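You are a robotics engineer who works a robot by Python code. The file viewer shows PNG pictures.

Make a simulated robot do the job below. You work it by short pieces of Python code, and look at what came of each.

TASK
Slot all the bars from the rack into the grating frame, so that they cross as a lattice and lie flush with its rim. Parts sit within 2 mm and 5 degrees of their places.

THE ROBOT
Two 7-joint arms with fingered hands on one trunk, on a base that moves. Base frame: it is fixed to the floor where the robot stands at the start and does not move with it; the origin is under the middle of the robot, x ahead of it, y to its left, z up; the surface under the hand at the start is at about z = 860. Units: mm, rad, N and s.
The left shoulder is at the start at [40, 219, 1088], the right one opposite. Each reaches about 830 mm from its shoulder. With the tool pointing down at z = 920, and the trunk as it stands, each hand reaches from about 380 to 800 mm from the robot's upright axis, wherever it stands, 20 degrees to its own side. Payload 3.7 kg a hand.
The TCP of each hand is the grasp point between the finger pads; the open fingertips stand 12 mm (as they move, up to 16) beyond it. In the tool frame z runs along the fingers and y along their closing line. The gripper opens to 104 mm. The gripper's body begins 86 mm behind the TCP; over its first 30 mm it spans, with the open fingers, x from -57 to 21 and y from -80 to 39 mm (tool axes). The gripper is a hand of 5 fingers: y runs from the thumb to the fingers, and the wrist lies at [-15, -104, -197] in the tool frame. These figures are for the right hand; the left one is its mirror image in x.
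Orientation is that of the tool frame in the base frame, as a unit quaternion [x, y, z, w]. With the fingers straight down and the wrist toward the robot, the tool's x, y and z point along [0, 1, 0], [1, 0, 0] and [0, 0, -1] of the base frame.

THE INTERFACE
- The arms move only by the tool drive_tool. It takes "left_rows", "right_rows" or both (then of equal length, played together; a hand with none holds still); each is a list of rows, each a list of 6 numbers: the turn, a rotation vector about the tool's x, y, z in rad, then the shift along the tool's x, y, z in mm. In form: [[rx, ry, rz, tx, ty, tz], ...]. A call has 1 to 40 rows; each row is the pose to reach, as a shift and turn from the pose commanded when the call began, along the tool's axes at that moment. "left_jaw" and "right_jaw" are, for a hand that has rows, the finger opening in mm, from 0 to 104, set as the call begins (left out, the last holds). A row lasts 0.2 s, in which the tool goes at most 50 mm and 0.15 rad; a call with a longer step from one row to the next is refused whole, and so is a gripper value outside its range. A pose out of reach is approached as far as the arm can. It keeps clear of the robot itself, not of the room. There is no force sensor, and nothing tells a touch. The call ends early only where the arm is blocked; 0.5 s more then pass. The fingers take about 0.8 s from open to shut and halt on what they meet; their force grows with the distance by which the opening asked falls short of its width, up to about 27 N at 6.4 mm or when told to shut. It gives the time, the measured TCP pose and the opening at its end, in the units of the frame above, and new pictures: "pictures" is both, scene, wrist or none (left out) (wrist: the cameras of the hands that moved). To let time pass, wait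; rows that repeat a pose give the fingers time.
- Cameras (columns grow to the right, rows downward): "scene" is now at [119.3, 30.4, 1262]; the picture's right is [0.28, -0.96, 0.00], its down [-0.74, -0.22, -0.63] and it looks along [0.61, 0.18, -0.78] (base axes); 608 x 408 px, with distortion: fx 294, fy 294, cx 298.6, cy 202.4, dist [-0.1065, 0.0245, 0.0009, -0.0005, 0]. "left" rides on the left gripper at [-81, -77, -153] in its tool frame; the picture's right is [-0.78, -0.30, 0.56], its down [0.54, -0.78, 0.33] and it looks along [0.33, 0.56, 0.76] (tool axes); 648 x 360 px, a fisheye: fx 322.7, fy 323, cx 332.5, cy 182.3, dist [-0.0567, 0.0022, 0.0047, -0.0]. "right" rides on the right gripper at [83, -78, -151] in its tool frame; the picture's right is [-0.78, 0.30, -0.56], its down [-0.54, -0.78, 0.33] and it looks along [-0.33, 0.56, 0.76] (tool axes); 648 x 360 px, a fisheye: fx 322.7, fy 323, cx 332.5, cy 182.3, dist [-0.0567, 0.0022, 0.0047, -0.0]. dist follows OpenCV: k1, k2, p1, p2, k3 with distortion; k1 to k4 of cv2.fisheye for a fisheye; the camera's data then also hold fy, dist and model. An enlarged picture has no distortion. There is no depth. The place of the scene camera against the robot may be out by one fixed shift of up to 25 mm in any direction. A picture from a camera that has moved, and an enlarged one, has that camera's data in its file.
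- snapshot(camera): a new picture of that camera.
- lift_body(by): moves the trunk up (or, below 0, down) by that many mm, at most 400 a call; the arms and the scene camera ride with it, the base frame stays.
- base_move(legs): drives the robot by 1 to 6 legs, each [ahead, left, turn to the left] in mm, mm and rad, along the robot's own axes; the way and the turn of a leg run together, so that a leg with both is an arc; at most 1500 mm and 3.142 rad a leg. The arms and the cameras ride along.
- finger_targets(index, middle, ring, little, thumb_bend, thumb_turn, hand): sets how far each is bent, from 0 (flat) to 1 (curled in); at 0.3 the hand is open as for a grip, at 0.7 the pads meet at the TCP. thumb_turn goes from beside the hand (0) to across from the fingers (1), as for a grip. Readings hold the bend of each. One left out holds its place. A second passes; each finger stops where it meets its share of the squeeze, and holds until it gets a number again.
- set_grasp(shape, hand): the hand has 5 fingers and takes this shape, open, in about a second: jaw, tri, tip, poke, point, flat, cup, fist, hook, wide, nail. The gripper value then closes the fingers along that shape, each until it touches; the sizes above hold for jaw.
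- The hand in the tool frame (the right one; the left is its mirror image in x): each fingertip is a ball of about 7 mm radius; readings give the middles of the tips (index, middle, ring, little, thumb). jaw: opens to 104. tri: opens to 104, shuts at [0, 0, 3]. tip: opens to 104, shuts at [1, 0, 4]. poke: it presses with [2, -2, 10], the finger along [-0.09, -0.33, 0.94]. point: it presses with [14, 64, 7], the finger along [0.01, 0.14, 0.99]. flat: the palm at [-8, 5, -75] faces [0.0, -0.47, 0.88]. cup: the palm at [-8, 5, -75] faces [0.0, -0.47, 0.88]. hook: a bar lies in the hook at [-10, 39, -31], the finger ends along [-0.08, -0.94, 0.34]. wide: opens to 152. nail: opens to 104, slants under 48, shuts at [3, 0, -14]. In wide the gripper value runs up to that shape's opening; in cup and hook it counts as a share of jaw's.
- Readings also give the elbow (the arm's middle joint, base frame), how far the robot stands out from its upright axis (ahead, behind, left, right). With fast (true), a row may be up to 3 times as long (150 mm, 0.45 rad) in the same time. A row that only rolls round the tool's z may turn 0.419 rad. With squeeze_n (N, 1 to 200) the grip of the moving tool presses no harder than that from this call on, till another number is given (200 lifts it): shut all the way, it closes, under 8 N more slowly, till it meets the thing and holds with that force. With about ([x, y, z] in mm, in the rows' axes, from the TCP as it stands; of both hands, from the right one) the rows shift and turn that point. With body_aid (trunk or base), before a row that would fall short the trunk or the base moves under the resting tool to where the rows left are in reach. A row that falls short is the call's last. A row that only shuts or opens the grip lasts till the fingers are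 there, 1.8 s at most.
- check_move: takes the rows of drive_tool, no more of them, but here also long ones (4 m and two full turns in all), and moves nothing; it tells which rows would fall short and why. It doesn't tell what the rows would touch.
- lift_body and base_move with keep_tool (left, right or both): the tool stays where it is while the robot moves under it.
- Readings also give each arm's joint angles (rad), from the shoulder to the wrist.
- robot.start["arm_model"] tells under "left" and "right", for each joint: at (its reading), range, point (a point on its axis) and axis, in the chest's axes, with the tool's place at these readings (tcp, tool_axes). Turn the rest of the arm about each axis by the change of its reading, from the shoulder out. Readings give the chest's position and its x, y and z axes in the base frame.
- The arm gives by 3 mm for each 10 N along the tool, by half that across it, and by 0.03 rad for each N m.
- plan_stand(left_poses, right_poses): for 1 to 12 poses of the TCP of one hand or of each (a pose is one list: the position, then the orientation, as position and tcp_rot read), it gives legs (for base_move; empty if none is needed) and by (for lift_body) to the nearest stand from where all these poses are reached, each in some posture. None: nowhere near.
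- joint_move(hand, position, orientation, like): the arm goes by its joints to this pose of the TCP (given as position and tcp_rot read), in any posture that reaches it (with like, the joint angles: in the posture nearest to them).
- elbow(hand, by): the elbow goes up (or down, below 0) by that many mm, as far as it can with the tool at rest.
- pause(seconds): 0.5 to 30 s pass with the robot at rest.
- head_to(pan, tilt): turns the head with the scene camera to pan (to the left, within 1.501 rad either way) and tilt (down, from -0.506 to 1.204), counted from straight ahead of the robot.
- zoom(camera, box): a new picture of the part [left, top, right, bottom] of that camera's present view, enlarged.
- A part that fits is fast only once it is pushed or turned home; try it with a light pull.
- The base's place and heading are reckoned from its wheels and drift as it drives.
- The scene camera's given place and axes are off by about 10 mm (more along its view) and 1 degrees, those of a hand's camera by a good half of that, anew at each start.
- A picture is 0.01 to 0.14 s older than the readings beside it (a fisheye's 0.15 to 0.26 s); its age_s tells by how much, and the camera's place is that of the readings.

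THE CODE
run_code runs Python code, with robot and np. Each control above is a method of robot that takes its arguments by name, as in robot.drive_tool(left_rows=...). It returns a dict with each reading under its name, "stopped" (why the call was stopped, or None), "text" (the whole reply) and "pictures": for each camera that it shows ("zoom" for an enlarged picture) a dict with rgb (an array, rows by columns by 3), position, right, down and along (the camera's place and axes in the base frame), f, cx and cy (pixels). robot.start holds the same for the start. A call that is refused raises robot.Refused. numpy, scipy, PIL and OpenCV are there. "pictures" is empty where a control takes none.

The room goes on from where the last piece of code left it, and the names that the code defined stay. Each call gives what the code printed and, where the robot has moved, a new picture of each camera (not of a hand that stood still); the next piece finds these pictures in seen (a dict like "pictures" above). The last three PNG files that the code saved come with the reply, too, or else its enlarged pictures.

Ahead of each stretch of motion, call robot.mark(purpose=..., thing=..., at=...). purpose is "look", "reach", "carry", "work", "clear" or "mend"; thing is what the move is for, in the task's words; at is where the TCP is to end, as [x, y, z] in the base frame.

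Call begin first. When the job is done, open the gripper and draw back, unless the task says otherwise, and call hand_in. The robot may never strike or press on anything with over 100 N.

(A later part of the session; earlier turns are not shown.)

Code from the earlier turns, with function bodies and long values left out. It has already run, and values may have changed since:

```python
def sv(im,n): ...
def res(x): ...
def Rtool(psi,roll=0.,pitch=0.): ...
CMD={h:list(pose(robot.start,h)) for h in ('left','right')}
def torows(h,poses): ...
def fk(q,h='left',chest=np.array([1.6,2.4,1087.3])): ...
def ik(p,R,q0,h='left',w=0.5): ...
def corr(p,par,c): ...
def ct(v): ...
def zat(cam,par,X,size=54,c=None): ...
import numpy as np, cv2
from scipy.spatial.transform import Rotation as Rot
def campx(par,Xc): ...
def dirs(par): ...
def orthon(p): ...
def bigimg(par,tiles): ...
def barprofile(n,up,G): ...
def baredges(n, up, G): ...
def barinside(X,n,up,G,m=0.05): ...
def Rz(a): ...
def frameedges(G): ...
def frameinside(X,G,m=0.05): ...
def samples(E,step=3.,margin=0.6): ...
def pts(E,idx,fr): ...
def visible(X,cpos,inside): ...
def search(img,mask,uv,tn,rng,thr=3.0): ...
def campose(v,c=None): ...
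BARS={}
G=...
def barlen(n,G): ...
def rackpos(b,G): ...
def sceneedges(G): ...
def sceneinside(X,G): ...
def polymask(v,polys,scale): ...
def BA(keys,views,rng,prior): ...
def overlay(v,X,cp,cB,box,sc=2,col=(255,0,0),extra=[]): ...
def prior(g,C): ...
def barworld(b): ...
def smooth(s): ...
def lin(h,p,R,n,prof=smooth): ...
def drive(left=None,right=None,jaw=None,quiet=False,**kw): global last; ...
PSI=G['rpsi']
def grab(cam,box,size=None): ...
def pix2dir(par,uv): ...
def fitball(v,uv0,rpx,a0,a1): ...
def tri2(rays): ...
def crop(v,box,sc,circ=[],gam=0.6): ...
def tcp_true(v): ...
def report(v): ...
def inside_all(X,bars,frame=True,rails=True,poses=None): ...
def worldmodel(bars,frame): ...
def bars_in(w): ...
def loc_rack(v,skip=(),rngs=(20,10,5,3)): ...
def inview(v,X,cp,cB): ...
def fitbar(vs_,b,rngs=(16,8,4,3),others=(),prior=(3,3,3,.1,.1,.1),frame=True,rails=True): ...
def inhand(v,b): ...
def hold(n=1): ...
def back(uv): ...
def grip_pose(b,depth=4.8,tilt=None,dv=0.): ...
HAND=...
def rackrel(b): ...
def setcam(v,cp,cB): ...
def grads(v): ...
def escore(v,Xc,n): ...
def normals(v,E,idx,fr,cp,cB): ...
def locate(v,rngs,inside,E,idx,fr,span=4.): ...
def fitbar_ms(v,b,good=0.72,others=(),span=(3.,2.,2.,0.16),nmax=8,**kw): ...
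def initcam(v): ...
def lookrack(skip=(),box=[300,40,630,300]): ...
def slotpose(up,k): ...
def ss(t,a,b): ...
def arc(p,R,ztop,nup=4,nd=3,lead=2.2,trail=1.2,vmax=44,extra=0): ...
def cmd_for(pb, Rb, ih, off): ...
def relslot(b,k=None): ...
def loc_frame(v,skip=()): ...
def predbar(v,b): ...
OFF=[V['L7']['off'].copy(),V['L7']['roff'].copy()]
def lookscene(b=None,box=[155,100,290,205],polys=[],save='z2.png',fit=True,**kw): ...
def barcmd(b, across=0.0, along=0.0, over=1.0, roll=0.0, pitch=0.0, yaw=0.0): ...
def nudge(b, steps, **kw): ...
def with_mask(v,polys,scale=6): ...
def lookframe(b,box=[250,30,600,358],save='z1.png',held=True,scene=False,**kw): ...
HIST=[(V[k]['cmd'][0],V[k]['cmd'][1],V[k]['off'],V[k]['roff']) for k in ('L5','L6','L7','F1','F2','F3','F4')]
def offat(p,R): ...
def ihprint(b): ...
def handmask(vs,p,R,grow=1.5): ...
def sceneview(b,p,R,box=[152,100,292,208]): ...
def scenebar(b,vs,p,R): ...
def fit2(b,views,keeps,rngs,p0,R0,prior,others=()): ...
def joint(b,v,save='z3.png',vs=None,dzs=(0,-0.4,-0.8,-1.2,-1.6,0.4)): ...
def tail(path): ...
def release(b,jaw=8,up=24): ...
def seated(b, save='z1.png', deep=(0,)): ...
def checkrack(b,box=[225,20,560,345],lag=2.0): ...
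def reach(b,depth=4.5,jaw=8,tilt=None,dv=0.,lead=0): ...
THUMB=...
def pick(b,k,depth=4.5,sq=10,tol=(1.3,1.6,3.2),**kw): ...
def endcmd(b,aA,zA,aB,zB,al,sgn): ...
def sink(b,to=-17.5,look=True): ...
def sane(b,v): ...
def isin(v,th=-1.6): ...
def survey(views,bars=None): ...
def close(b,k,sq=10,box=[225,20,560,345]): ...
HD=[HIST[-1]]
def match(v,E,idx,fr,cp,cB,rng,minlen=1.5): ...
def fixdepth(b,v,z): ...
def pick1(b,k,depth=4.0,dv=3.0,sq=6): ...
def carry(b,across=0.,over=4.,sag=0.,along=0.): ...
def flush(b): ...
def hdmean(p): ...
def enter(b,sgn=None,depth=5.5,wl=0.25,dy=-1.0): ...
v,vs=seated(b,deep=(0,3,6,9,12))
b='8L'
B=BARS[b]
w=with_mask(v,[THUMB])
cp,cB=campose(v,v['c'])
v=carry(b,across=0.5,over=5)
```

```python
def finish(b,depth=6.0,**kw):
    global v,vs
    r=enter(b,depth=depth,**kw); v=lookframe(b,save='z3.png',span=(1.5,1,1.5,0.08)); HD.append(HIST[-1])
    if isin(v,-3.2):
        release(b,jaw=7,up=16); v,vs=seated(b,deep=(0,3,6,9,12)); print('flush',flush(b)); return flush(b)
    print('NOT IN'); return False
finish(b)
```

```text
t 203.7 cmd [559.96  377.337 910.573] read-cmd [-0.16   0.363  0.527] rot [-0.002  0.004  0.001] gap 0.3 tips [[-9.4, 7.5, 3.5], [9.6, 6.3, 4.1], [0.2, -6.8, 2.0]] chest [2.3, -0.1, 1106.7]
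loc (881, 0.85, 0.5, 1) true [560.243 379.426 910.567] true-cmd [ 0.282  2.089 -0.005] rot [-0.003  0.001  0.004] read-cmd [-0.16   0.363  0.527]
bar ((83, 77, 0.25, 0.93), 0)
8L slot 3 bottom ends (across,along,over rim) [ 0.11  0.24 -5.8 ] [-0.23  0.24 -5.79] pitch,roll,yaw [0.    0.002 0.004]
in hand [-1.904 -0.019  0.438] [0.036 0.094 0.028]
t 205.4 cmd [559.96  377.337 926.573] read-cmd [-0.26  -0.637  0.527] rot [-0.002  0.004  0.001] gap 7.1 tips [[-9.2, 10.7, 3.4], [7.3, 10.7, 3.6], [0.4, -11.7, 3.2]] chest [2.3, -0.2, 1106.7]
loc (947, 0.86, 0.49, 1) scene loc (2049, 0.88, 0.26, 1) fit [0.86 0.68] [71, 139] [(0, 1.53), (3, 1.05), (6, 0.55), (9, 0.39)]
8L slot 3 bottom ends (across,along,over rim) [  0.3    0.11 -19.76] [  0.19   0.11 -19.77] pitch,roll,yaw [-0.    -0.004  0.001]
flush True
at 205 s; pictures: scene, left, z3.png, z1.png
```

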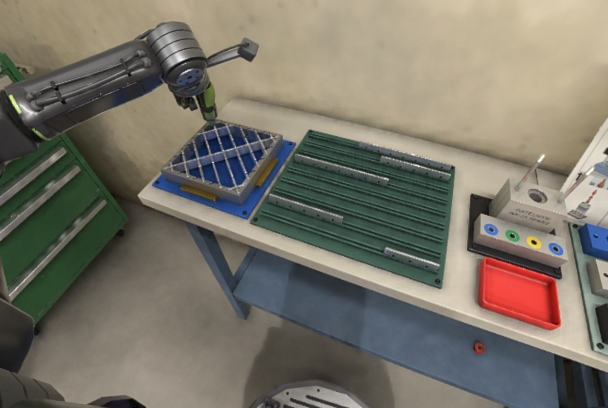

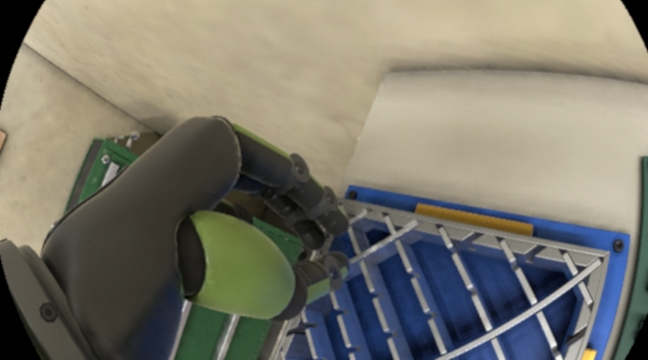

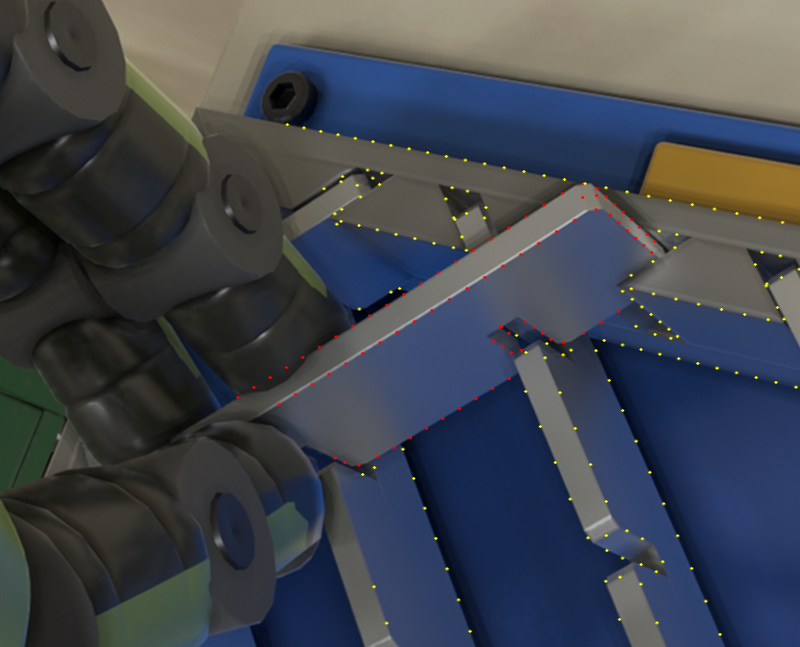

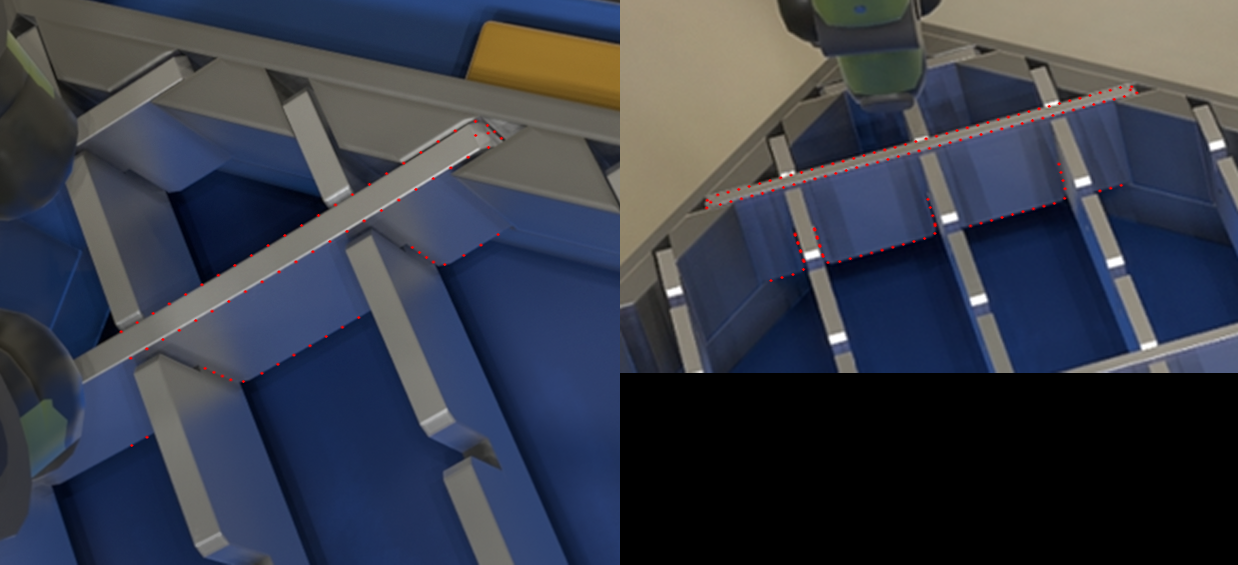

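```python
def pickD(b,k,depth=4.2,dv=0.,sq=10,du=0.):
    B=BARS[b]
    tg,Rg=grip_pose(b,depth,None,dv); off=offat(tg,Rg); OFF[:]=off; B['tg']=(tg,Rg)
    p=tg-off[0]+Rz(PSI)@[0.2+du,0,0]; R=Rot.from_rotvec(-off[1]).as_matrix()@Rg
    path=arc(p,R,max(CMD['left'][0][2],924),nup=3,nd=5,lead=0,trail=2.8)
    c=robot.check_move(left_rows=torows('left',path))['text']; assert c.startswith('every row'),c
    robot.mark(purpose='reach',thing='bottom-notched bar in the rack',at=list(map(float,p)))
    r=drive(path,jaw=8); v=checkrack(b,box=[225,10,640,345],lag=0.8); e=v['err']
    assert v['q']>0.6 and abs(e[0]-0.4-du)<1.8 and abs(e[1])<3 and abs(e[2])<2.5,'check'
    v=close(b,k,sq,box=[225,10,640,345]); z=tcp_true(v)[0][2]-G['rz']-0.3
    if B['n']<=3: fixdepth(b,v,z); ihprint(b)
    assert B['q']>0.5 and -4<B['ih'][0][2]<2,'check grip'
    return v
b='0R'; B=BARS[b]; v=pickD(b,-3,dv=2.,sq=8)
v=carry(b,across=-0.5,over=5)
if sane(b,v): finish(b)
```

```text
t 210.1 cmd [369.099 -46.168 886.164] read-cmd [-1.299 -0.032  2.736] rot [0.002 0.001 0.003] gap 7.7 tips [[-9.2, 10.7, 3.4], [7.3, 10.7, 3.6], [0.3, -11.9, 2.7]] chest [2.1, -2.6, 1104.2]
loc (182, 0.91, 0.39, 1) true [368.844 -45.04  888.198] true-cmd [-0.254  1.128  2.034] rot [-0.002  0.005 -0.002] read-cmd [-1.299 -0.032  2.736]
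grip error (across,along,up) [ 0.68 -0.96  2.04]
t 211.4 cmd [369.099 -46.168 886.164] read-cmd [-1.299 -0.032  2.536] rot [0.003 0.002 0.003] gap 0.2 tips [[-9.3, 4.5, 3.6], [8.6, 5.7, 4.1], [-0.4, -8.0, 3.8]] chest [2.1, -2.6, 1104.2]
loc (158, 0.97, 0.41, 1) true [368.531 -44.477 887.778] true-cmd [-0.568  1.691  1.614] rot [-0.001  0.003 -0.   ] read-cmd [-1.299 -0.032  2.536]
bar ((53, 45, 0.12, 0.83), 0) bar vs its rack place [ 0.266  1.359 -1.299] [-0.005  0.014  0.   ]
in hand [-0.21 -0.    2.92] pitch,roll,yaw [-0.004  0.093  0.001]
in hand [-1.1  -0.78  1.31] pitch,roll,yaw [-0.004  0.093  0.001]
t 216.0 cmd [439.14  278.847 922.756] read-cmd [-0.24  -0.847 -0.056] rot [ 0.003 -0.003  0.001] gap 0.2 tips [[-9.3, 4.5, 3.6], [8.6, 5.7, 4.1], [-0.4, -8.0, 3.8]] chest [1.9, -1.2, 1098.0]
loc (1359, 0.9, 0.42, 1) true [439.088 281.194 922.919] true-cmd [-0.052  2.347  0.163] rot [ 0.001 -0.004  0.002] read-cmd [-0.24  -0.847 -0.056]
bar ((88, 76, 0.25, 0.86), 0)
0R slot -3 bottom ends (across,along,over rim) [-1.14  0.68  5.53] [-0.2   0.67  5.82] pitch,roll,yaw [ 0.003 -0.004 -0.011]
in hand [-0.834 -0.883  1.172] [ 0.001  0.093 -0.01 ]
t 218.3 cmd [439.794 279.26  911.578] read-cmd [1.406 0.34  0.722] rot [ 0.004  0.005 -0.003] gap 0.2 tips [[-9.3, 4.5, 3.6], [8.6, 5.7, 4.1], [-0.4, -8.0, 3.8]] chest [1.8, -1.2, 1098.0]
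loc (1318, 0.88, 0.44, 1) true [440.895 281.276 912.301] true-cmd [1.101 2.015 0.723] rot [ 0.002  0.003 -0.003] read-cmd [1.406 0.34  0.722]
bar ((76, 67, 0.3, 0.88), 0)
0R slot -3 bottom ends (across,along,over rim) [ 1.08 -0.32 -6.05] [ 0.54 -0.32 -5.41] pitch,roll,yaw [0.007 0.013 0.006]
in hand [-0.843 -0.608  1.995] [0.004 0.103 0.001]
t 220.2 cmd [439.794 279.26  927.578] read-cmd [ 0.906  1.44  -0.278] rot [ 0.004  0.005 -0.003] gap 6.0 tips [[-8.9, 10.0, 4.0], [8.1, 10.9, 4.7], [-0.8, -12.0, 2.9]] chest [1.9, -1.2, 1098.0]
loc (1388, 0.88, 0.43, 1) scene loc (1017, 0.9, 0.33, 1) fit [0.85 0.75] [62, 107] [(0, 1.6), (3, 0.89), (6, 0.49), (9, 0.33)]
0R slot -3 bottom ends (across,along,over rim) [  0.02  -0.19 -19.67] [  0.33  -0.19 -20.02] pitch,roll,yaw [-0.004 -0.002 -0.004]
flush True
at 220 s; pictures: scene, left, z2.png, z3.png, z1.png
```

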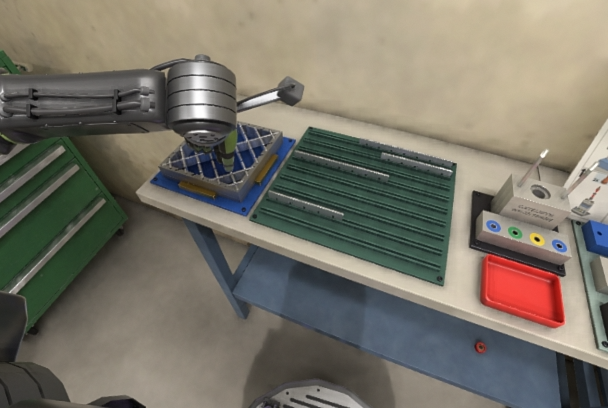

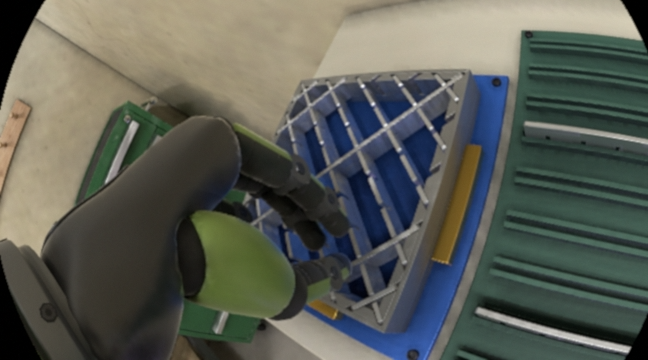

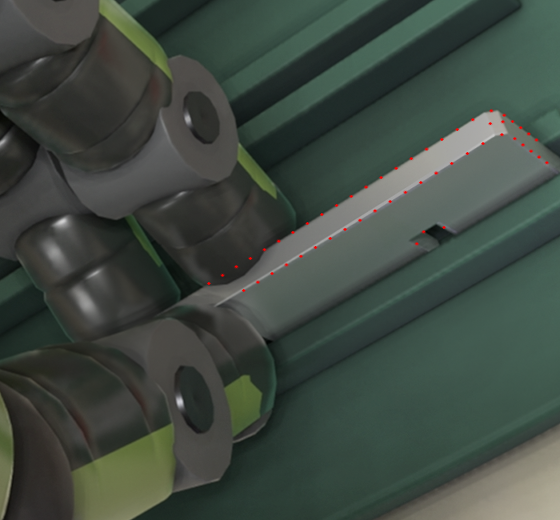

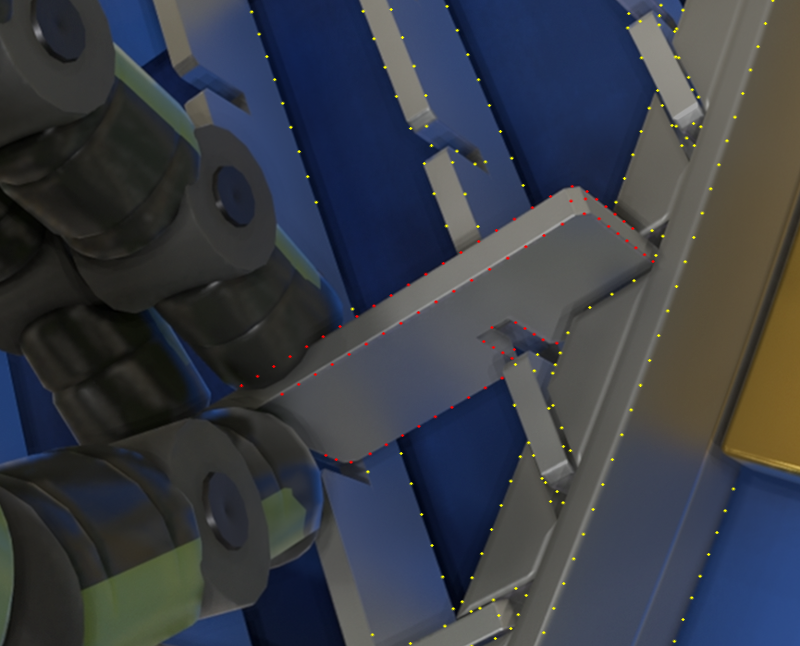

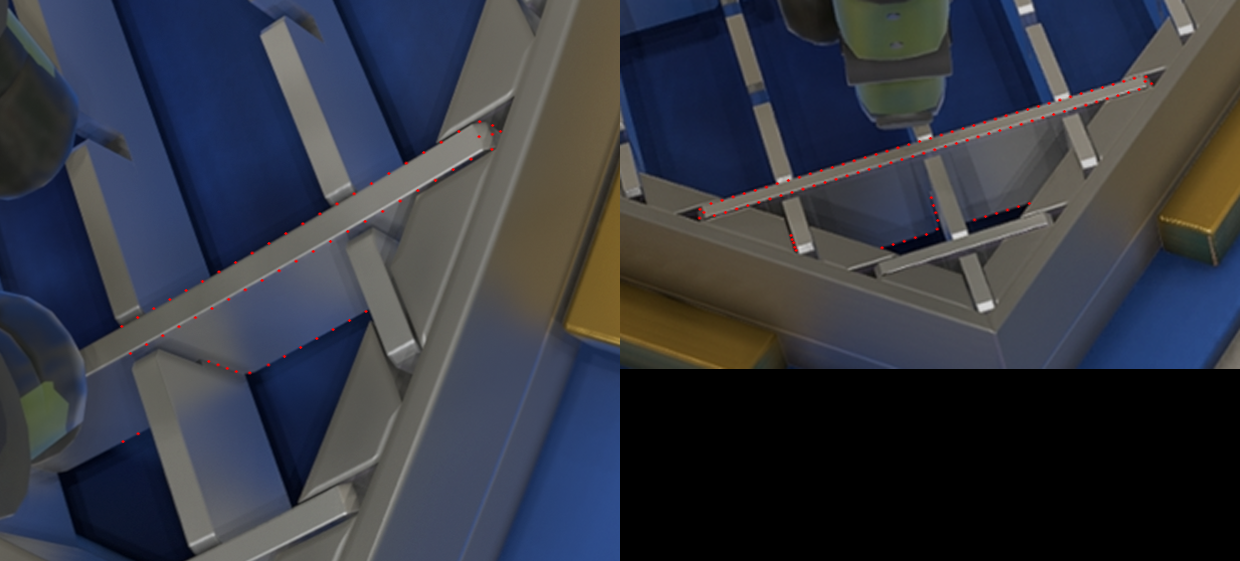

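```python
b='1L'; B=BARS[b]; B['pose']=(barworld(b)+Rz(PSI)@[2.6,0,0],Rz(PSI)@Rot.from_rotvec([0,0.15,0]).as_matrix())
v=pickD(b,-2,dv=0.,sq=10,du=0.7,depth=4.6)
v=carry(b,across=-0.5,over=5)
if sane(b,v): finish(b,depth=5.6)
```

```text
t 223.1 cmd [418.952 135.692 885.316] read-cmd [ 1.348 -0.192 -0.716] rot [ 0.003 -0.001  0.006] gap 6.1 tips [[-9.3, 10.3, 4.4], [8.1, 10.9, 4.7], [-0.8, -12.0, 2.9]] chest [2.0, -1.0, 1098.2]
loc (170, 0.85, 0.54, 1) true [420.65  137.553 883.254] true-cmd [ 1.697  1.862 -2.062] rot [-0.001 -0.003  0.002] read-cmd [ 1.348 -0.192 -0.716]
grip error (across,along,up) [ 3.4   0.18 -2.5 ]
Traceback (most recent call last):
  File "code92", line 3, in <module>
    v=pickD(b,-2,dv=0.,sq=10,du=0.7,depth=4.6)
  File "code91", line 10, in pickD
    assert v['q']>0.6 and abs(e[0]-0.4-du)<1.8 and abs(e[1])<3 and abs(e[2])<2.5,'check'
           ^^^^^^^^^^^^^^^^^^^^^^^^^^^^^^^^^^^^^^^^^^^^^^^^^^^^^^^^^^^^^^^^^^^^^
AssertionError: check
at 223 s; pictures: scene, left, z2.png
```

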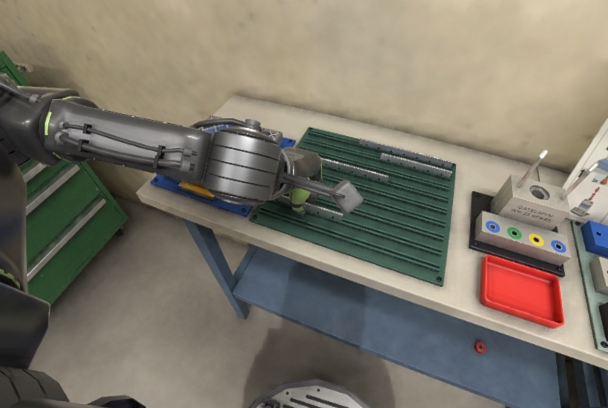

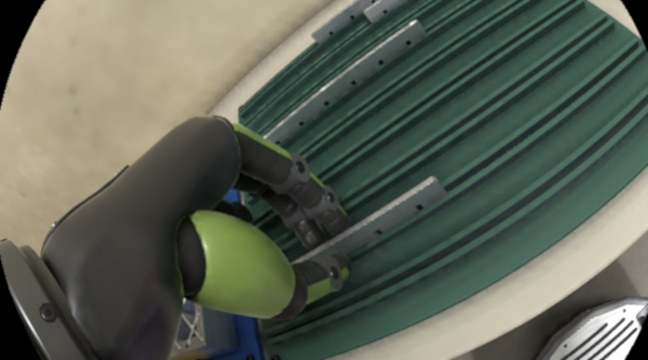

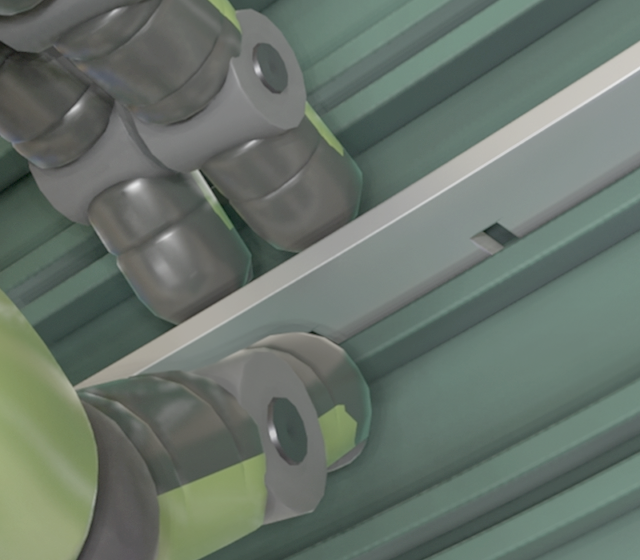

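```python
HIST.pop(); OFF[:]=offat(*CMD['left'])
v=grab('left',[225,0,600,345],110); v['mask0']=v['mask']; polymask(v,[HAND],6); initcam(v)
print(loc_rack(v,['1L'])); report(v); e=Rz(PSI).T@(tcp_true(v)[0]-B['tg'][0]); print(e)
w=with_mask(v,[THUMB]); print(fitbar_ms(w,b),end=' '); rackrel(b); B['ih']=inhand(v,b); ihprint(b)
cp,cB=campose(v,v['c']); sv(overlay(v,w['XB'],cp,cB,[1500,0,3000,1900],0.5,extra=[(v['X'],(255,255,0))]),'z1.png')
```

```text
(139, 0.94, 0.44, 1)
true [418.823 137.12  884.761] true-cmd [-0.129  1.428 -0.555] rot [ 0.002 -0.001  0.005] read-cmd [ 1.348 -0.192 -0.716]
[ 1.634 -0.452 -0.197]
((84, 81, 0.06, 0.96), 0) bar vs its rack place [ 2.178 -0.038 -0.606] [ 0.001  0.128 -0.   ]
in hand [ 0.41  0.88 -0.73] pitch,roll,yaw [-0.003  0.209 -0.005]
at 223 s; pictures: z1.png
```

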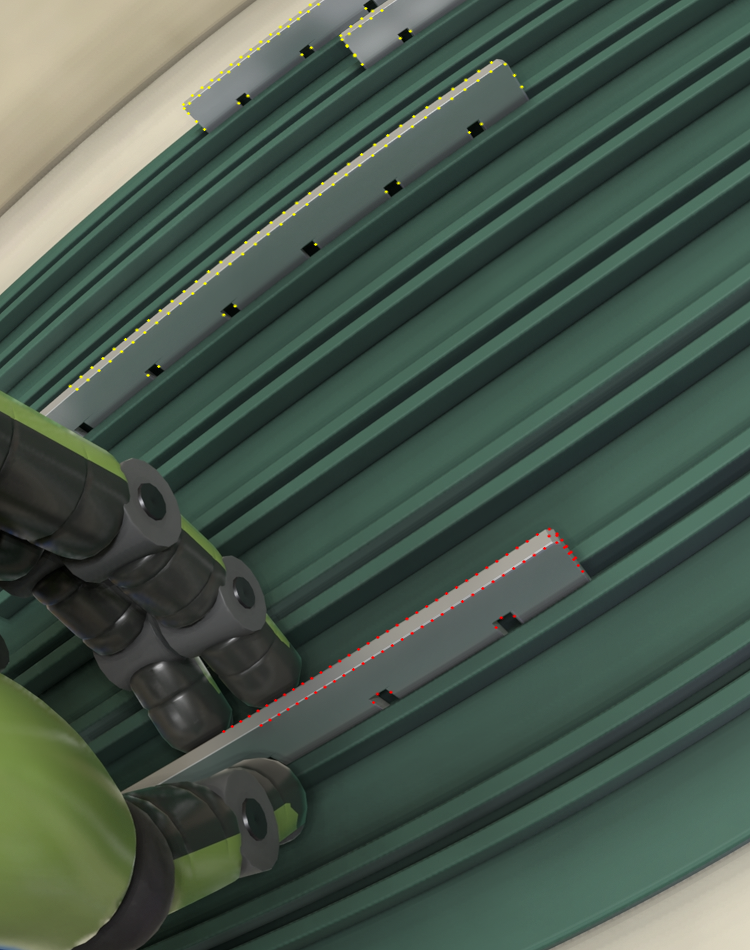

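```python
OFF[0]=v['off'].copy(); OFF[1]=v['roff'].copy(); HIST.append((v['cmd'][0],v['cmd'][1],OFF[0].copy(),OFF[1].copy()))
v=close(b,-2,10,box=[225,0,600,345])
assert B['q']>0.5 and -4<B['ih'][0][2]<2
B['ih']=(B['ih'][0],B['ih'][1]@Rot.from_rotvec([0,-0.03,0]).as_matrix())
v=carry(b,across=-0.5,over=5)
if sane(b,v): finish(b,depth=5.6)
```

```text
t 224.2 cmd [418.952 135.692 885.316] read-cmd [ 1.148  0.008 -1.016] rot [ 0.003 -0.001  0.006] gap 0.0 tips [[-8.3, 5.7, 3.8], [8.1, 6.6, 3.7], [0.7, -7.1, 2.8]] chest [1.9, -0.9, 1098.2]
loc (139, 0.93, 0.45, 1) true [418.296 137.499 884.131] true-cmd [-0.656  1.807 -1.185] rot [ 0.003 -0.001  0.005] read-cmd [ 1.148  0.008 -1.016]
bar ((84, 78, 0.07, 0.92), 0) bar vs its rack place [ 1.216  0.475 -0.652] [-0.007  0.044 -0.001]
in hand [ 0.61  0.53 -1.34] pitch,roll,yaw [-0.012  0.125 -0.005]
t 227.7 cmd [459.507 293.177 919.795] read-cmd [-0.307  0.623  1.105] rot [-0.001  0.004  0.005] gap 0.0 tips [[-8.3, 5.7, 3.8], [8.1, 6.6, 3.7], [0.7, -7.1, 2.8]] chest [1.4, 0.2, 1100.6]
loc (1381, 0.88, 0.42, 1) true [459.355 295.875 919.2  ] true-cmd [-0.151  2.698 -0.595] rot [-0.    -0.002  0.003] read-cmd [-0.307  0.623  1.105]
bar ((135, 126, 0.3, 0.9), 0)
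1L slot -2 bottom ends (across,along,over rim) [-0.87  0.63  4.23] [-1.33  0.6   7.18] pitch,roll,yaw [ 0.022 -0.014  0.003]
in hand [ 0.017 -0.154 -2.519] [ 0.012  0.082 -0.005]
t 230.2 cmd [460.182 294.574 908.208] read-cmd [-0.082  1.626  0.492] rot [-0.004  0.007 -0.001] gap 0.0 tips [[-8.3, 5.7, 3.8], [8.8, 7.6, 4.1], [0.7, -7.1, 2.8]] chest [1.6, -0.2, 1102.7]
loc (1307, 0.84, 0.47, 1) true [460.155 296.709 907.906] true-cmd [-0.027  2.135 -0.301] rot [ 0.004  0.001 -0.001] read-cmd [-0.082  1.626  0.492]
bar ((124, 120, 0.36, 0.93), 0)
1L slot -2 bottom ends (across,along,over rim) [ 0.64  0.55 -7.1 ] [-0.1   0.53 -4.98] pitch,roll,yaw [0.016 0.003 0.005]
in hand [-0.132  0.332 -2.019] [0.024 0.086 0.003]
t 232.1 cmd [460.182 294.574 924.208] read-cmd [-1.082  0.626  0.892] rot [-0.003  0.004 -0.   ] gap 5.6 tips [[-8.8, 10.4, 4.0], [8.4, 10.7, 4.0], [0.0, -11.1, 3.3]] chest [1.6, -0.2, 1102.7]
loc (1382, 0.87, 0.42, 1) scene loc (1364, 0.9, 0.31, 1) fit [0.87 0.82] [99, 195] [(0, 1.69), (6, 0.6), (3, 0.54), (9, 0.22)]
1L slot -2 bottom ends (across,along,over rim) [ -0.21  -0.39 -19.76] [ -0.06  -0.39 -19.83] pitch,roll,yaw [-0.001 -0.004 -0.001]
flush True
at 232 s; pictures: scene, left, z2.png, z3.png, z1.png
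```

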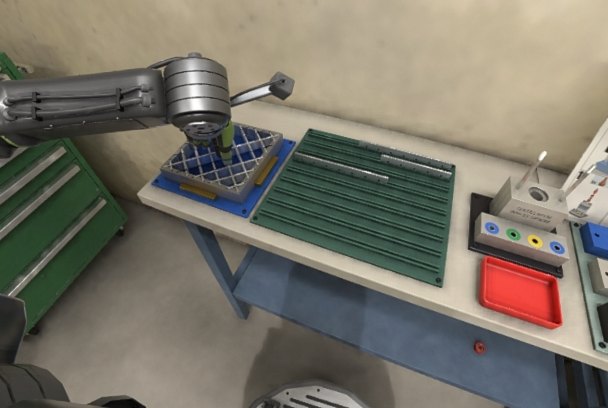

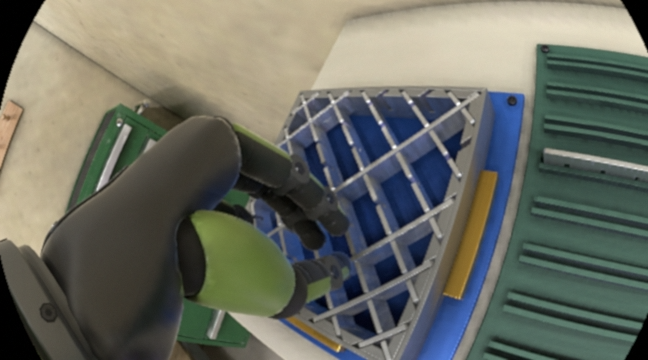

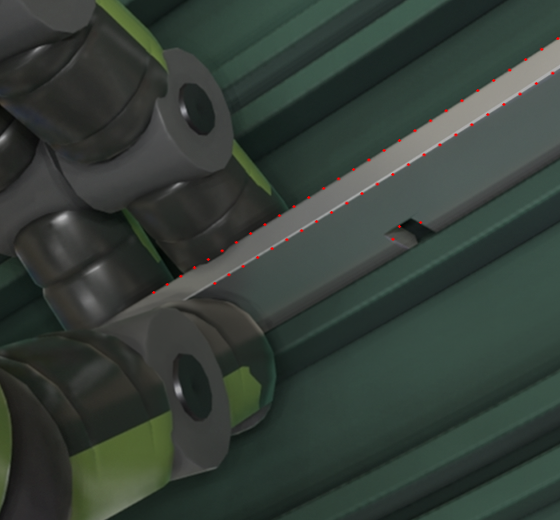

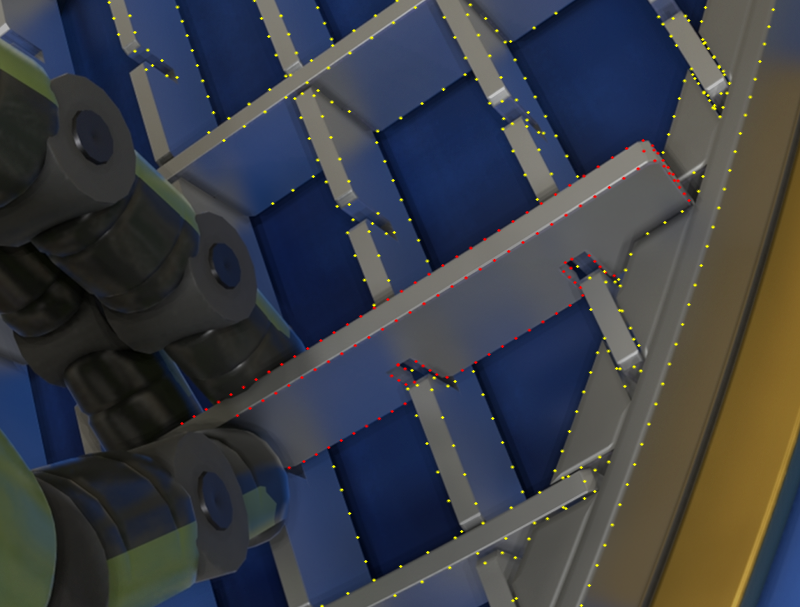

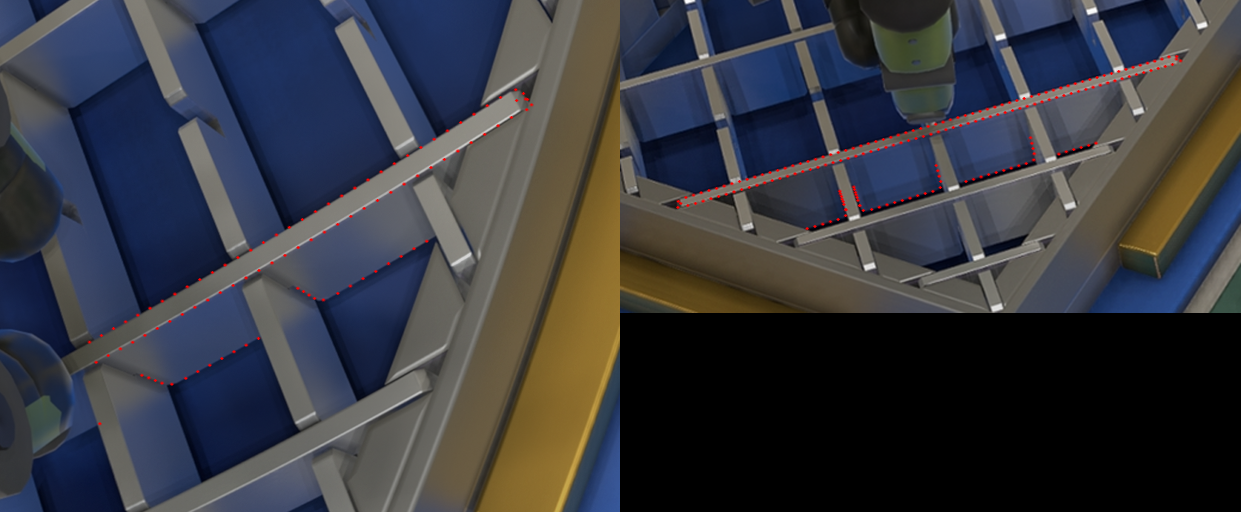

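```python
b='5L'; B=BARS[b]; v=pickD(b,-1,dv=0.,sq=13,depth=4.4)
v=carry(b,across=-0.5,over=6)
if sane(b,v): finish(b,depth=5.6)
```

```text
t 235.0 cmd [530.678  97.35  885.432] read-cmd [ 0.322  0.75  -0.832] rot [-0.004  0.006  0.   ] gap 5.6 tips [[-8.8, 10.4, 4.0], [8.4, 10.7, 4.0], [0.0, -11.1, 3.3]] chest [2.9, -1.6, 1100.3]
loc (225, 0.95, 0.24, 1) true [530.479  98.869 885.196] true-cmd [-0.199  1.52  -0.236] rot [-0.004  0.004  0.002] read-cmd [ 0.322  0.75  -0.832]
grip error (across,along,up) [ 0.79 -0.38 -0.76]
t 236.1 cmd [530.678  97.35  885.432] read-cmd [-0.178  0.65  -1.232] rot [0.    0.004 0.003] gap 0.0 tips [[-9.6, 6.3, 4.4], [9.7, 7.0, 4.1], [0.3, -6.5, 2.8]] chest [2.8, -1.6, 1100.3]
loc (176, 0.94, 0.25, 1) true [530.354  99.286 884.076] true-cmd [-0.324  1.937 -1.356] rot [-0.003  0.003  0.003] read-cmd [-0.178  0.65  -1.232]
bar ((116, 114, 0.15, 0.96), 0) bar vs its rack place [0.664 0.035 0.29 ] [-0.003  0.025  0.001]
in hand [ 0.01  0.5  -2.35] pitch,roll,yaw [-0.001  0.103 -0.001]
t 239.7 cmd [479.581 310.005 919.815] read-cmd [-0.581 -0.605  0.685] rot [ 0.001  0.003 -0.001] gap 0.0 tips [[-8.4, 6.0, 4.3], [9.7, 6.4, 3.7], [0.0, -6.9, 3.2]] chest [1.5, -0.8, 1107.2]
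loc (1335, 0.86, 0.43, 1) true [479.106 312.55  918.783] true-cmd [-0.475  2.545 -1.032] rot [-0.    -0.001 -0.   ] read-cmd [-0.581 -0.605  0.685]
bar ((179, 168, 0.38, 0.93), 0)
5L slot -1 bottom ends (across,along,over rim) [0.36 1.9  3.59] [-2.66  1.86  6.3 ] pitch,roll,yaw [ 0.015 -0.007  0.016]
in hand [ 0.761  0.077 -2.155] [0.017 0.096 0.015]
t 242.0 cmd [480.912 310.177 908.719] read-cmd [ 0.888 -0.177  0.481] rot [ 0.003 -0.001  0.002] gap 0.0 tips [[-8.4, 6.0, 4.3], [9.7, 6.4, 3.7], [0.0, -6.9, 3.2]] chest [1.4, -0.9, 1107.2]
loc (1277, 0.84, 0.45, 1) true [481.382 312.894 908.873] true-cmd [0.47  2.717 0.153] rot [-0.001 -0.004  0.002] read-cmd [ 0.888 -0.177  0.481]
bar ((171, 166, 0.37, 0.96), 0)
5L slot -1 bottom ends (across,along,over rim) [ 0.37  0.39 -4.33] [ 0.34  0.39 -5.63] pitch,roll,yaw [-0.007  0.017  0.   ]
in hand [ 0.818  0.037 -2.155] [0.013 0.115 0.014]
t 243.9 cmd [480.912 310.177 924.719] read-cmd [-0.212 -0.377  0.481] rot [ 0.003 -0.001  0.002] gap 4.6 tips [[-8.9, 10.1, 4.6], [8.3, 10.1, 4.3], [0.0, -10.7, 2.9]] chest [1.4, -0.9, 1107.2]
loc (1364, 0.85, 0.42, 1) scene loc (1585, 0.89, 0.3, 1) fit [0.85 0.8 ] [144, 274] [(0, 1.65), (6, 0.72), (3, 0.65), (9, 0.39)]
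5L slot -1 bottom ends (across,along,over rim) [  0.19  -0.05 -19.73] [ -0.17  -0.05 -19.62] pitch,roll,yaw [ 0.001 -0.01   0.002]
flush True
at 244 s; pictures: scene, left, z2.png, z3.png, z1.png
```

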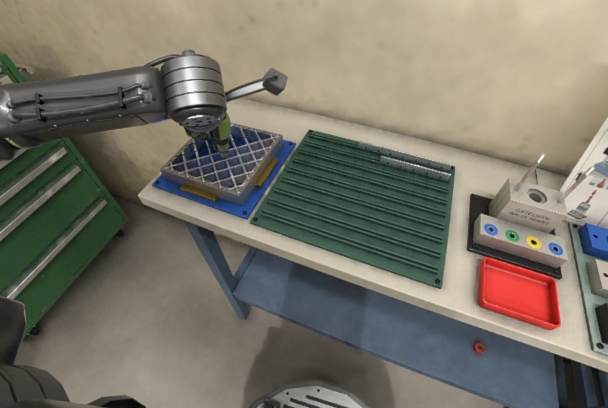

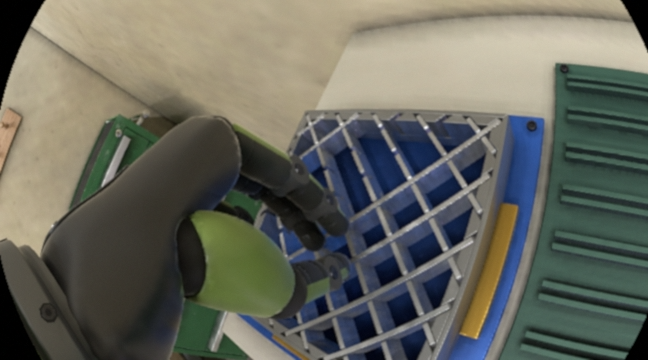

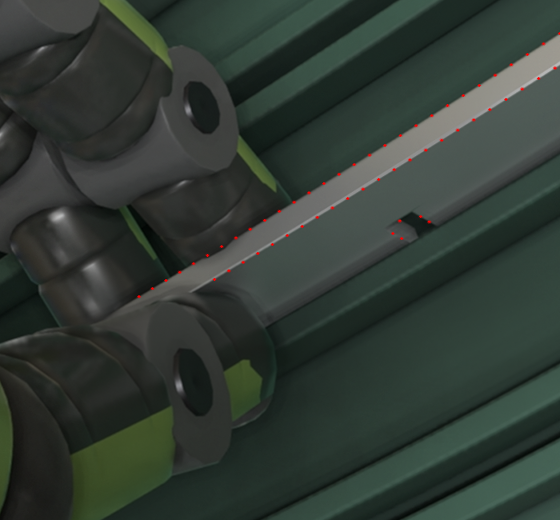

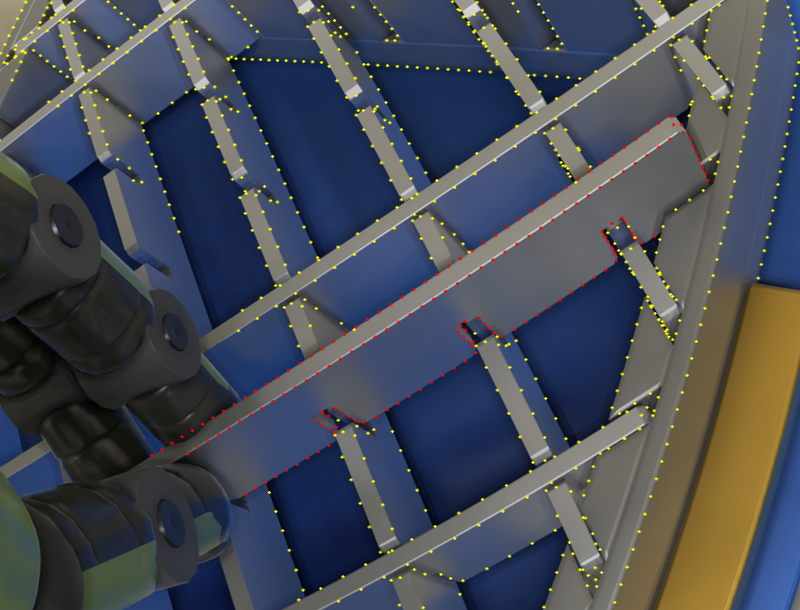

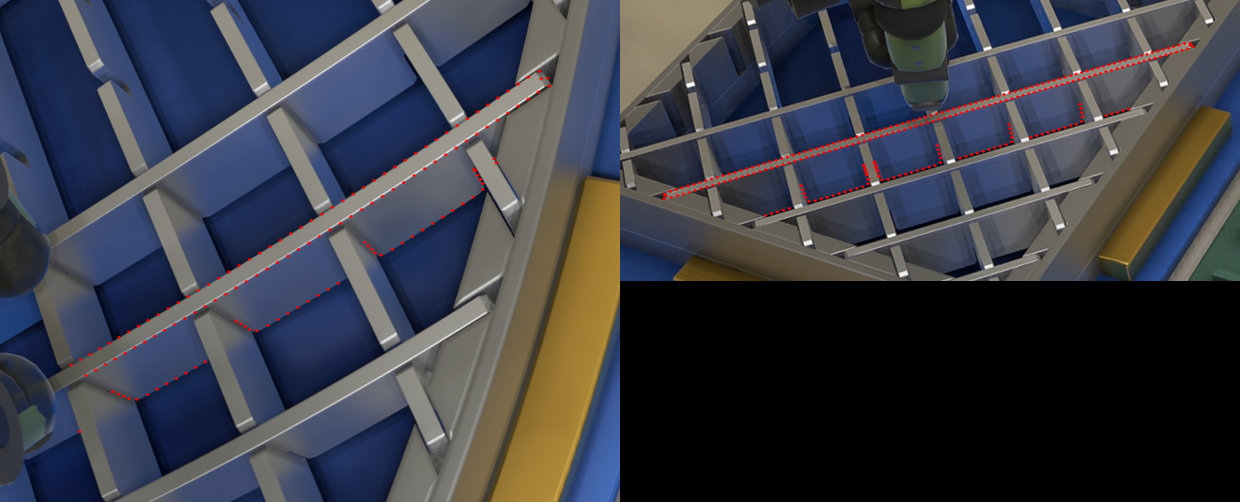

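```python
def finish(b,depth=6.0,**kw):
    global v,vs
    r=enter(b,depth=depth,**kw); v=lookframe(b,save='z3.png',span=(1.5,1,1.5,0.08)); HD.append(HIST[-1])
    if isin(v,-3.2):
        release(b,jaw=8,up=16); v,vs=seated(b,deep=(0,3,6,9,12)); print('flush',flush(b)); return flush(b)
    print('NOT IN'); return False
b='7R'; B=BARS[b]; v=pickD(b,2,dv=0.,sq=10,depth=4.6)
v=carry(b,across=0.5,over=5.5)
if sane(b,v): finish(b,depth=5.7)
```

```text
t 248.1 cmd [573.441 -44.281 885.488] read-cmd [-0.441 -0.119  1.512] rot [ 0.001  0.003 -0.001] gap 5.2 tips [[-8.9, 10.1, 4.6], [7.8, 10.9, 3.5], [0.0, -10.7, 2.9]] chest [2.9, -2.0, 1098.1]
loc (71, 0.9, 0.24, 1) true [572.883 -43.205 885.659] true-cmd [-0.558  1.076  0.171] rot [-0.002  0.003  0.003] read-cmd [-0.441 -0.119  1.512]
grip error (across,along,up) [ 0.34 -1.03 -0.1 ]
t 249.2 cmd [573.441 -44.281 885.488] read-cmd [-0.441 -0.119  1.112] rot [ 0.001  0.003 -0.001] gap 0.0 tips [[-8.7, 6.2, 4.4], [8.2, 6.8, 3.8], [0.1, -6.9, 3.3]] chest [3.0, -2.0, 1098.1]
loc (35, 0.86, 0.17, 1) true [572.883 -43.205 884.859] true-cmd [-0.558  1.076 -0.629] rot [-0.002  0.003  0.003] read-cmd [-0.441 -0.119  1.112]
bar ((83, 74, 0.11, 0.87), 0) bar vs its rack place [ 0.217 -0.934 -0.559] [-0.003  0.045 -0.01 ]
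in hand [ 0.09  0.21 -0.74] pitch,roll,yaw [-0.003  0.123 -0.011]
t 254.3 cmd [541.324 359.425 920.902] read-cmd [-0.224  0.875  0.398] rot [-0.003  0.003 -0.005] gap 0.0 tips [[-8.7, 6.2, 4.4], [8.2, 6.8, 3.8], [0.1, -6.9, 3.3]] chest [2.6, -0.2, 1095.7]
loc (1048, 0.81, 0.49, 1) true [541.293 362.236 919.884] true-cmd [-0.031  2.811 -1.018] rot [-0.002 -0.001 -0.003] read-cmd [-0.224  0.875  0.398]
bar ((135, 128, 0.31, 0.93), 0)
7R slot 2 bottom ends (across,along,over rim) [-0.44  0.94  3.76] [1.78 0.89 6.59] pitch,roll,yaw [ 0.021 -0.03  -0.017]
in hand [-0.111 -0.224 -1.306] [ 0.019  0.092 -0.025]
t 256.6 cmd [541.123 359.695 909.45 ] read-cmd [-0.123  0.505  0.45 ] rot [0.003 0.003 0.004] gap 0.0 tips [[-8.7, 6.2, 4.4], [8.2, 6.8, 3.8], [0.1, -6.9, 3.3]] chest [2.6, -0.3, 1095.7]
loc (974, 0.79, 0.5, 1) true [542.139 361.961 910.095] true-cmd [1.017 2.266 0.645] rot [ 0.002 -0.001  0.005] read-cmd [-0.123  0.505  0.45 ]
bar ((128, 120, 0.22, 0.91), 0)
7R slot 2 bottom ends (across,along,over rim) [ 0.5  -0.04 -5.04] [ 0.26 -0.04 -4.29] pitch,roll,yaw [0.005 0.014 0.002]
in hand [-0.044 -0.172 -1.249] [ 0.022  0.108 -0.029]
t 258.5 cmd [541.123 359.695 925.45 ] read-cmd [ 0.677 -0.495  0.75 ] rot [0.004 0.005 0.006] gap 7.9 tips [[-8.3, 10.4, 3.7], [7.6, 10.7, 3.1], [0.3, -12.5, 3.2]] chest [2.6, -0.2, 1095.7]
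loc (1095, 0.72, 0.54, 1) scene loc (2037, 0.87, 0.34, 1) fit [0.9  0.75] [106, 217] [(0, 1.64), (3, 1.02), (6, 0.51), (9, 0.36)]
7R slot 2 bottom ends (across,along,over rim) [  0.49   0.19 -19.9 ] [  0.03   0.19 -19.77] pitch,roll,yaw [ 0.001 -0.003  0.003]
flush True
at 259 s; pictures: scene, left, z2.png, z3.png, z1.png
```

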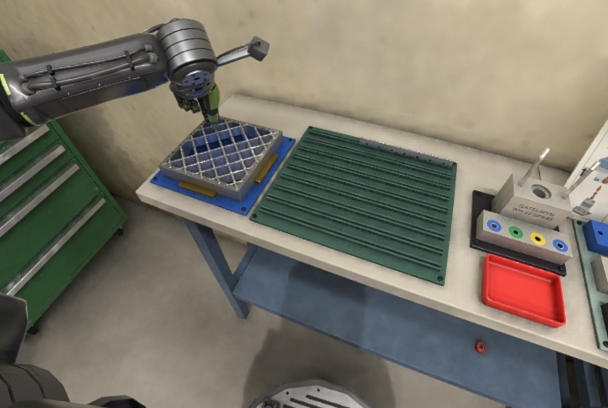

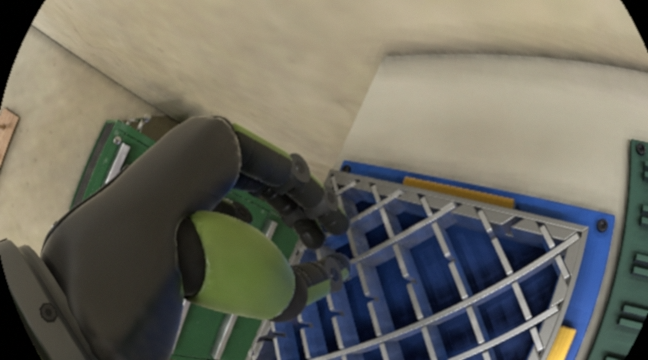

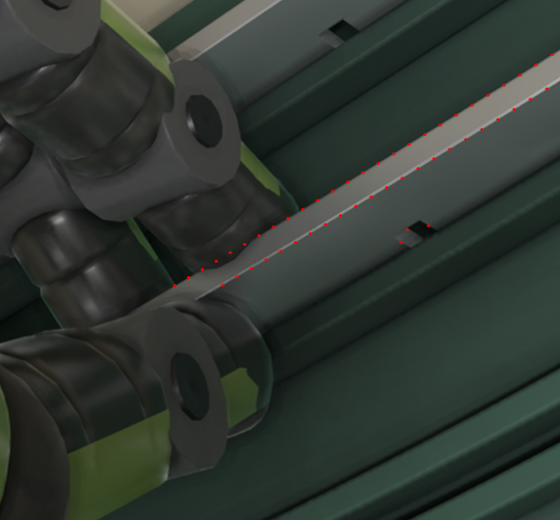

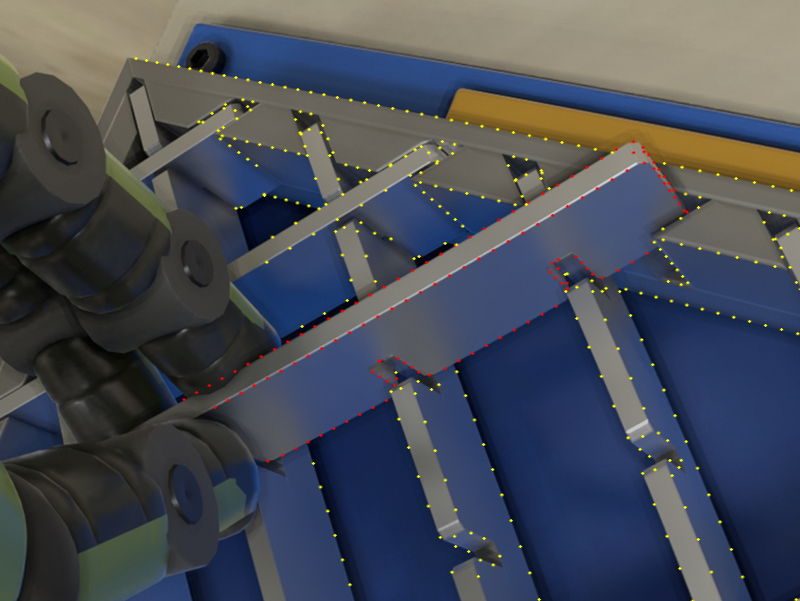

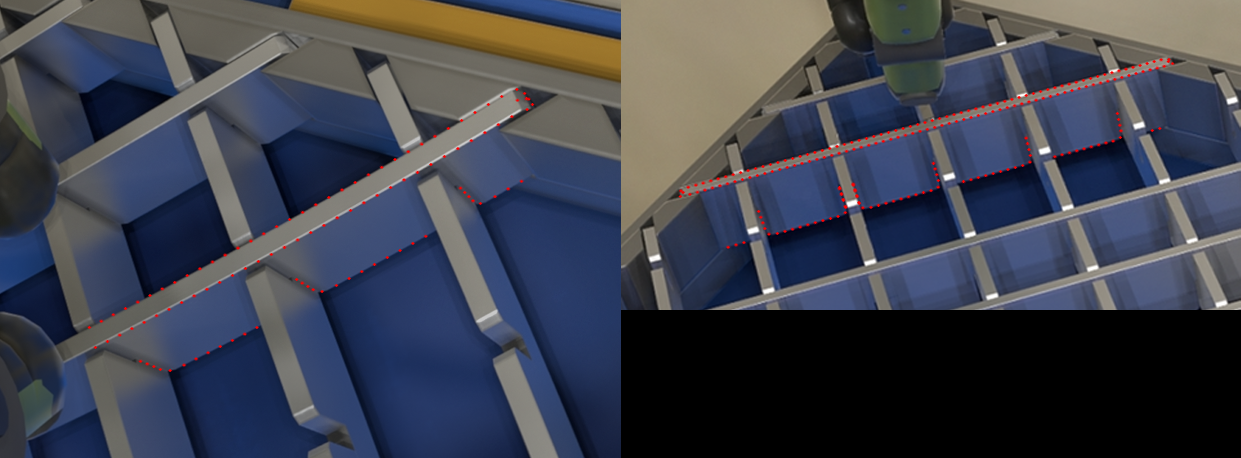

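```python
b='8R'; B=BARS[b]; v=pickD(b,1,dv=0.,sq=13,depth=4.6)
```

```text
t 262.1 cmd [605.096 -21.394 885.443] read-cmd [ 0.904 -0.306 -0.643] rot [-0.001 -0.001  0.002] gap 7.9 tips [[-8.3, 10.4, 3.7], [7.6, 10.7, 3.1], [0.3, -12.5, 3.2]] chest [2.8, -2.2, 1099.9]
loc (47, 0.98, 0.38, 1) true [605.75  -20.663 885.917] true-cmd [0.654 0.731 0.473] rot [-0.003 -0.006  0.001] read-cmd [ 0.904 -0.306 -0.643]
grip error (across,along,up) [ 1.57 -1.06  0.16]
t 264.2 cmd [605.096 -21.394 885.443] read-cmd [ 0.904 -0.606  1.157] rot [-0.001 -0.001  0.002] gap 0.0 tips [[-9.3, 6.2, 4.2], [8.2, 5.8, 3.4], [-0.2, -6.9, 1.7]] chest [2.7, -2.2, 1099.9]
no other bars in view true [605.75  -20.663 885.117] true-cmd [ 0.654  0.731 -0.327] rot [-0.003 -0.006  0.001] read-cmd [ 0.904 -0.606  1.157]
bar ((108, 101, 0.17, 0.93), 0) bar vs its rack place [ 2.037 -0.282 -0.738] [-0.008  0.051 -0.002]
in hand [ 0.78  0.76 -0.25] pitch,roll,yaw [-0.007  0.139 -0.002]
at 264 s; pictures: scene, left, z2.png
```

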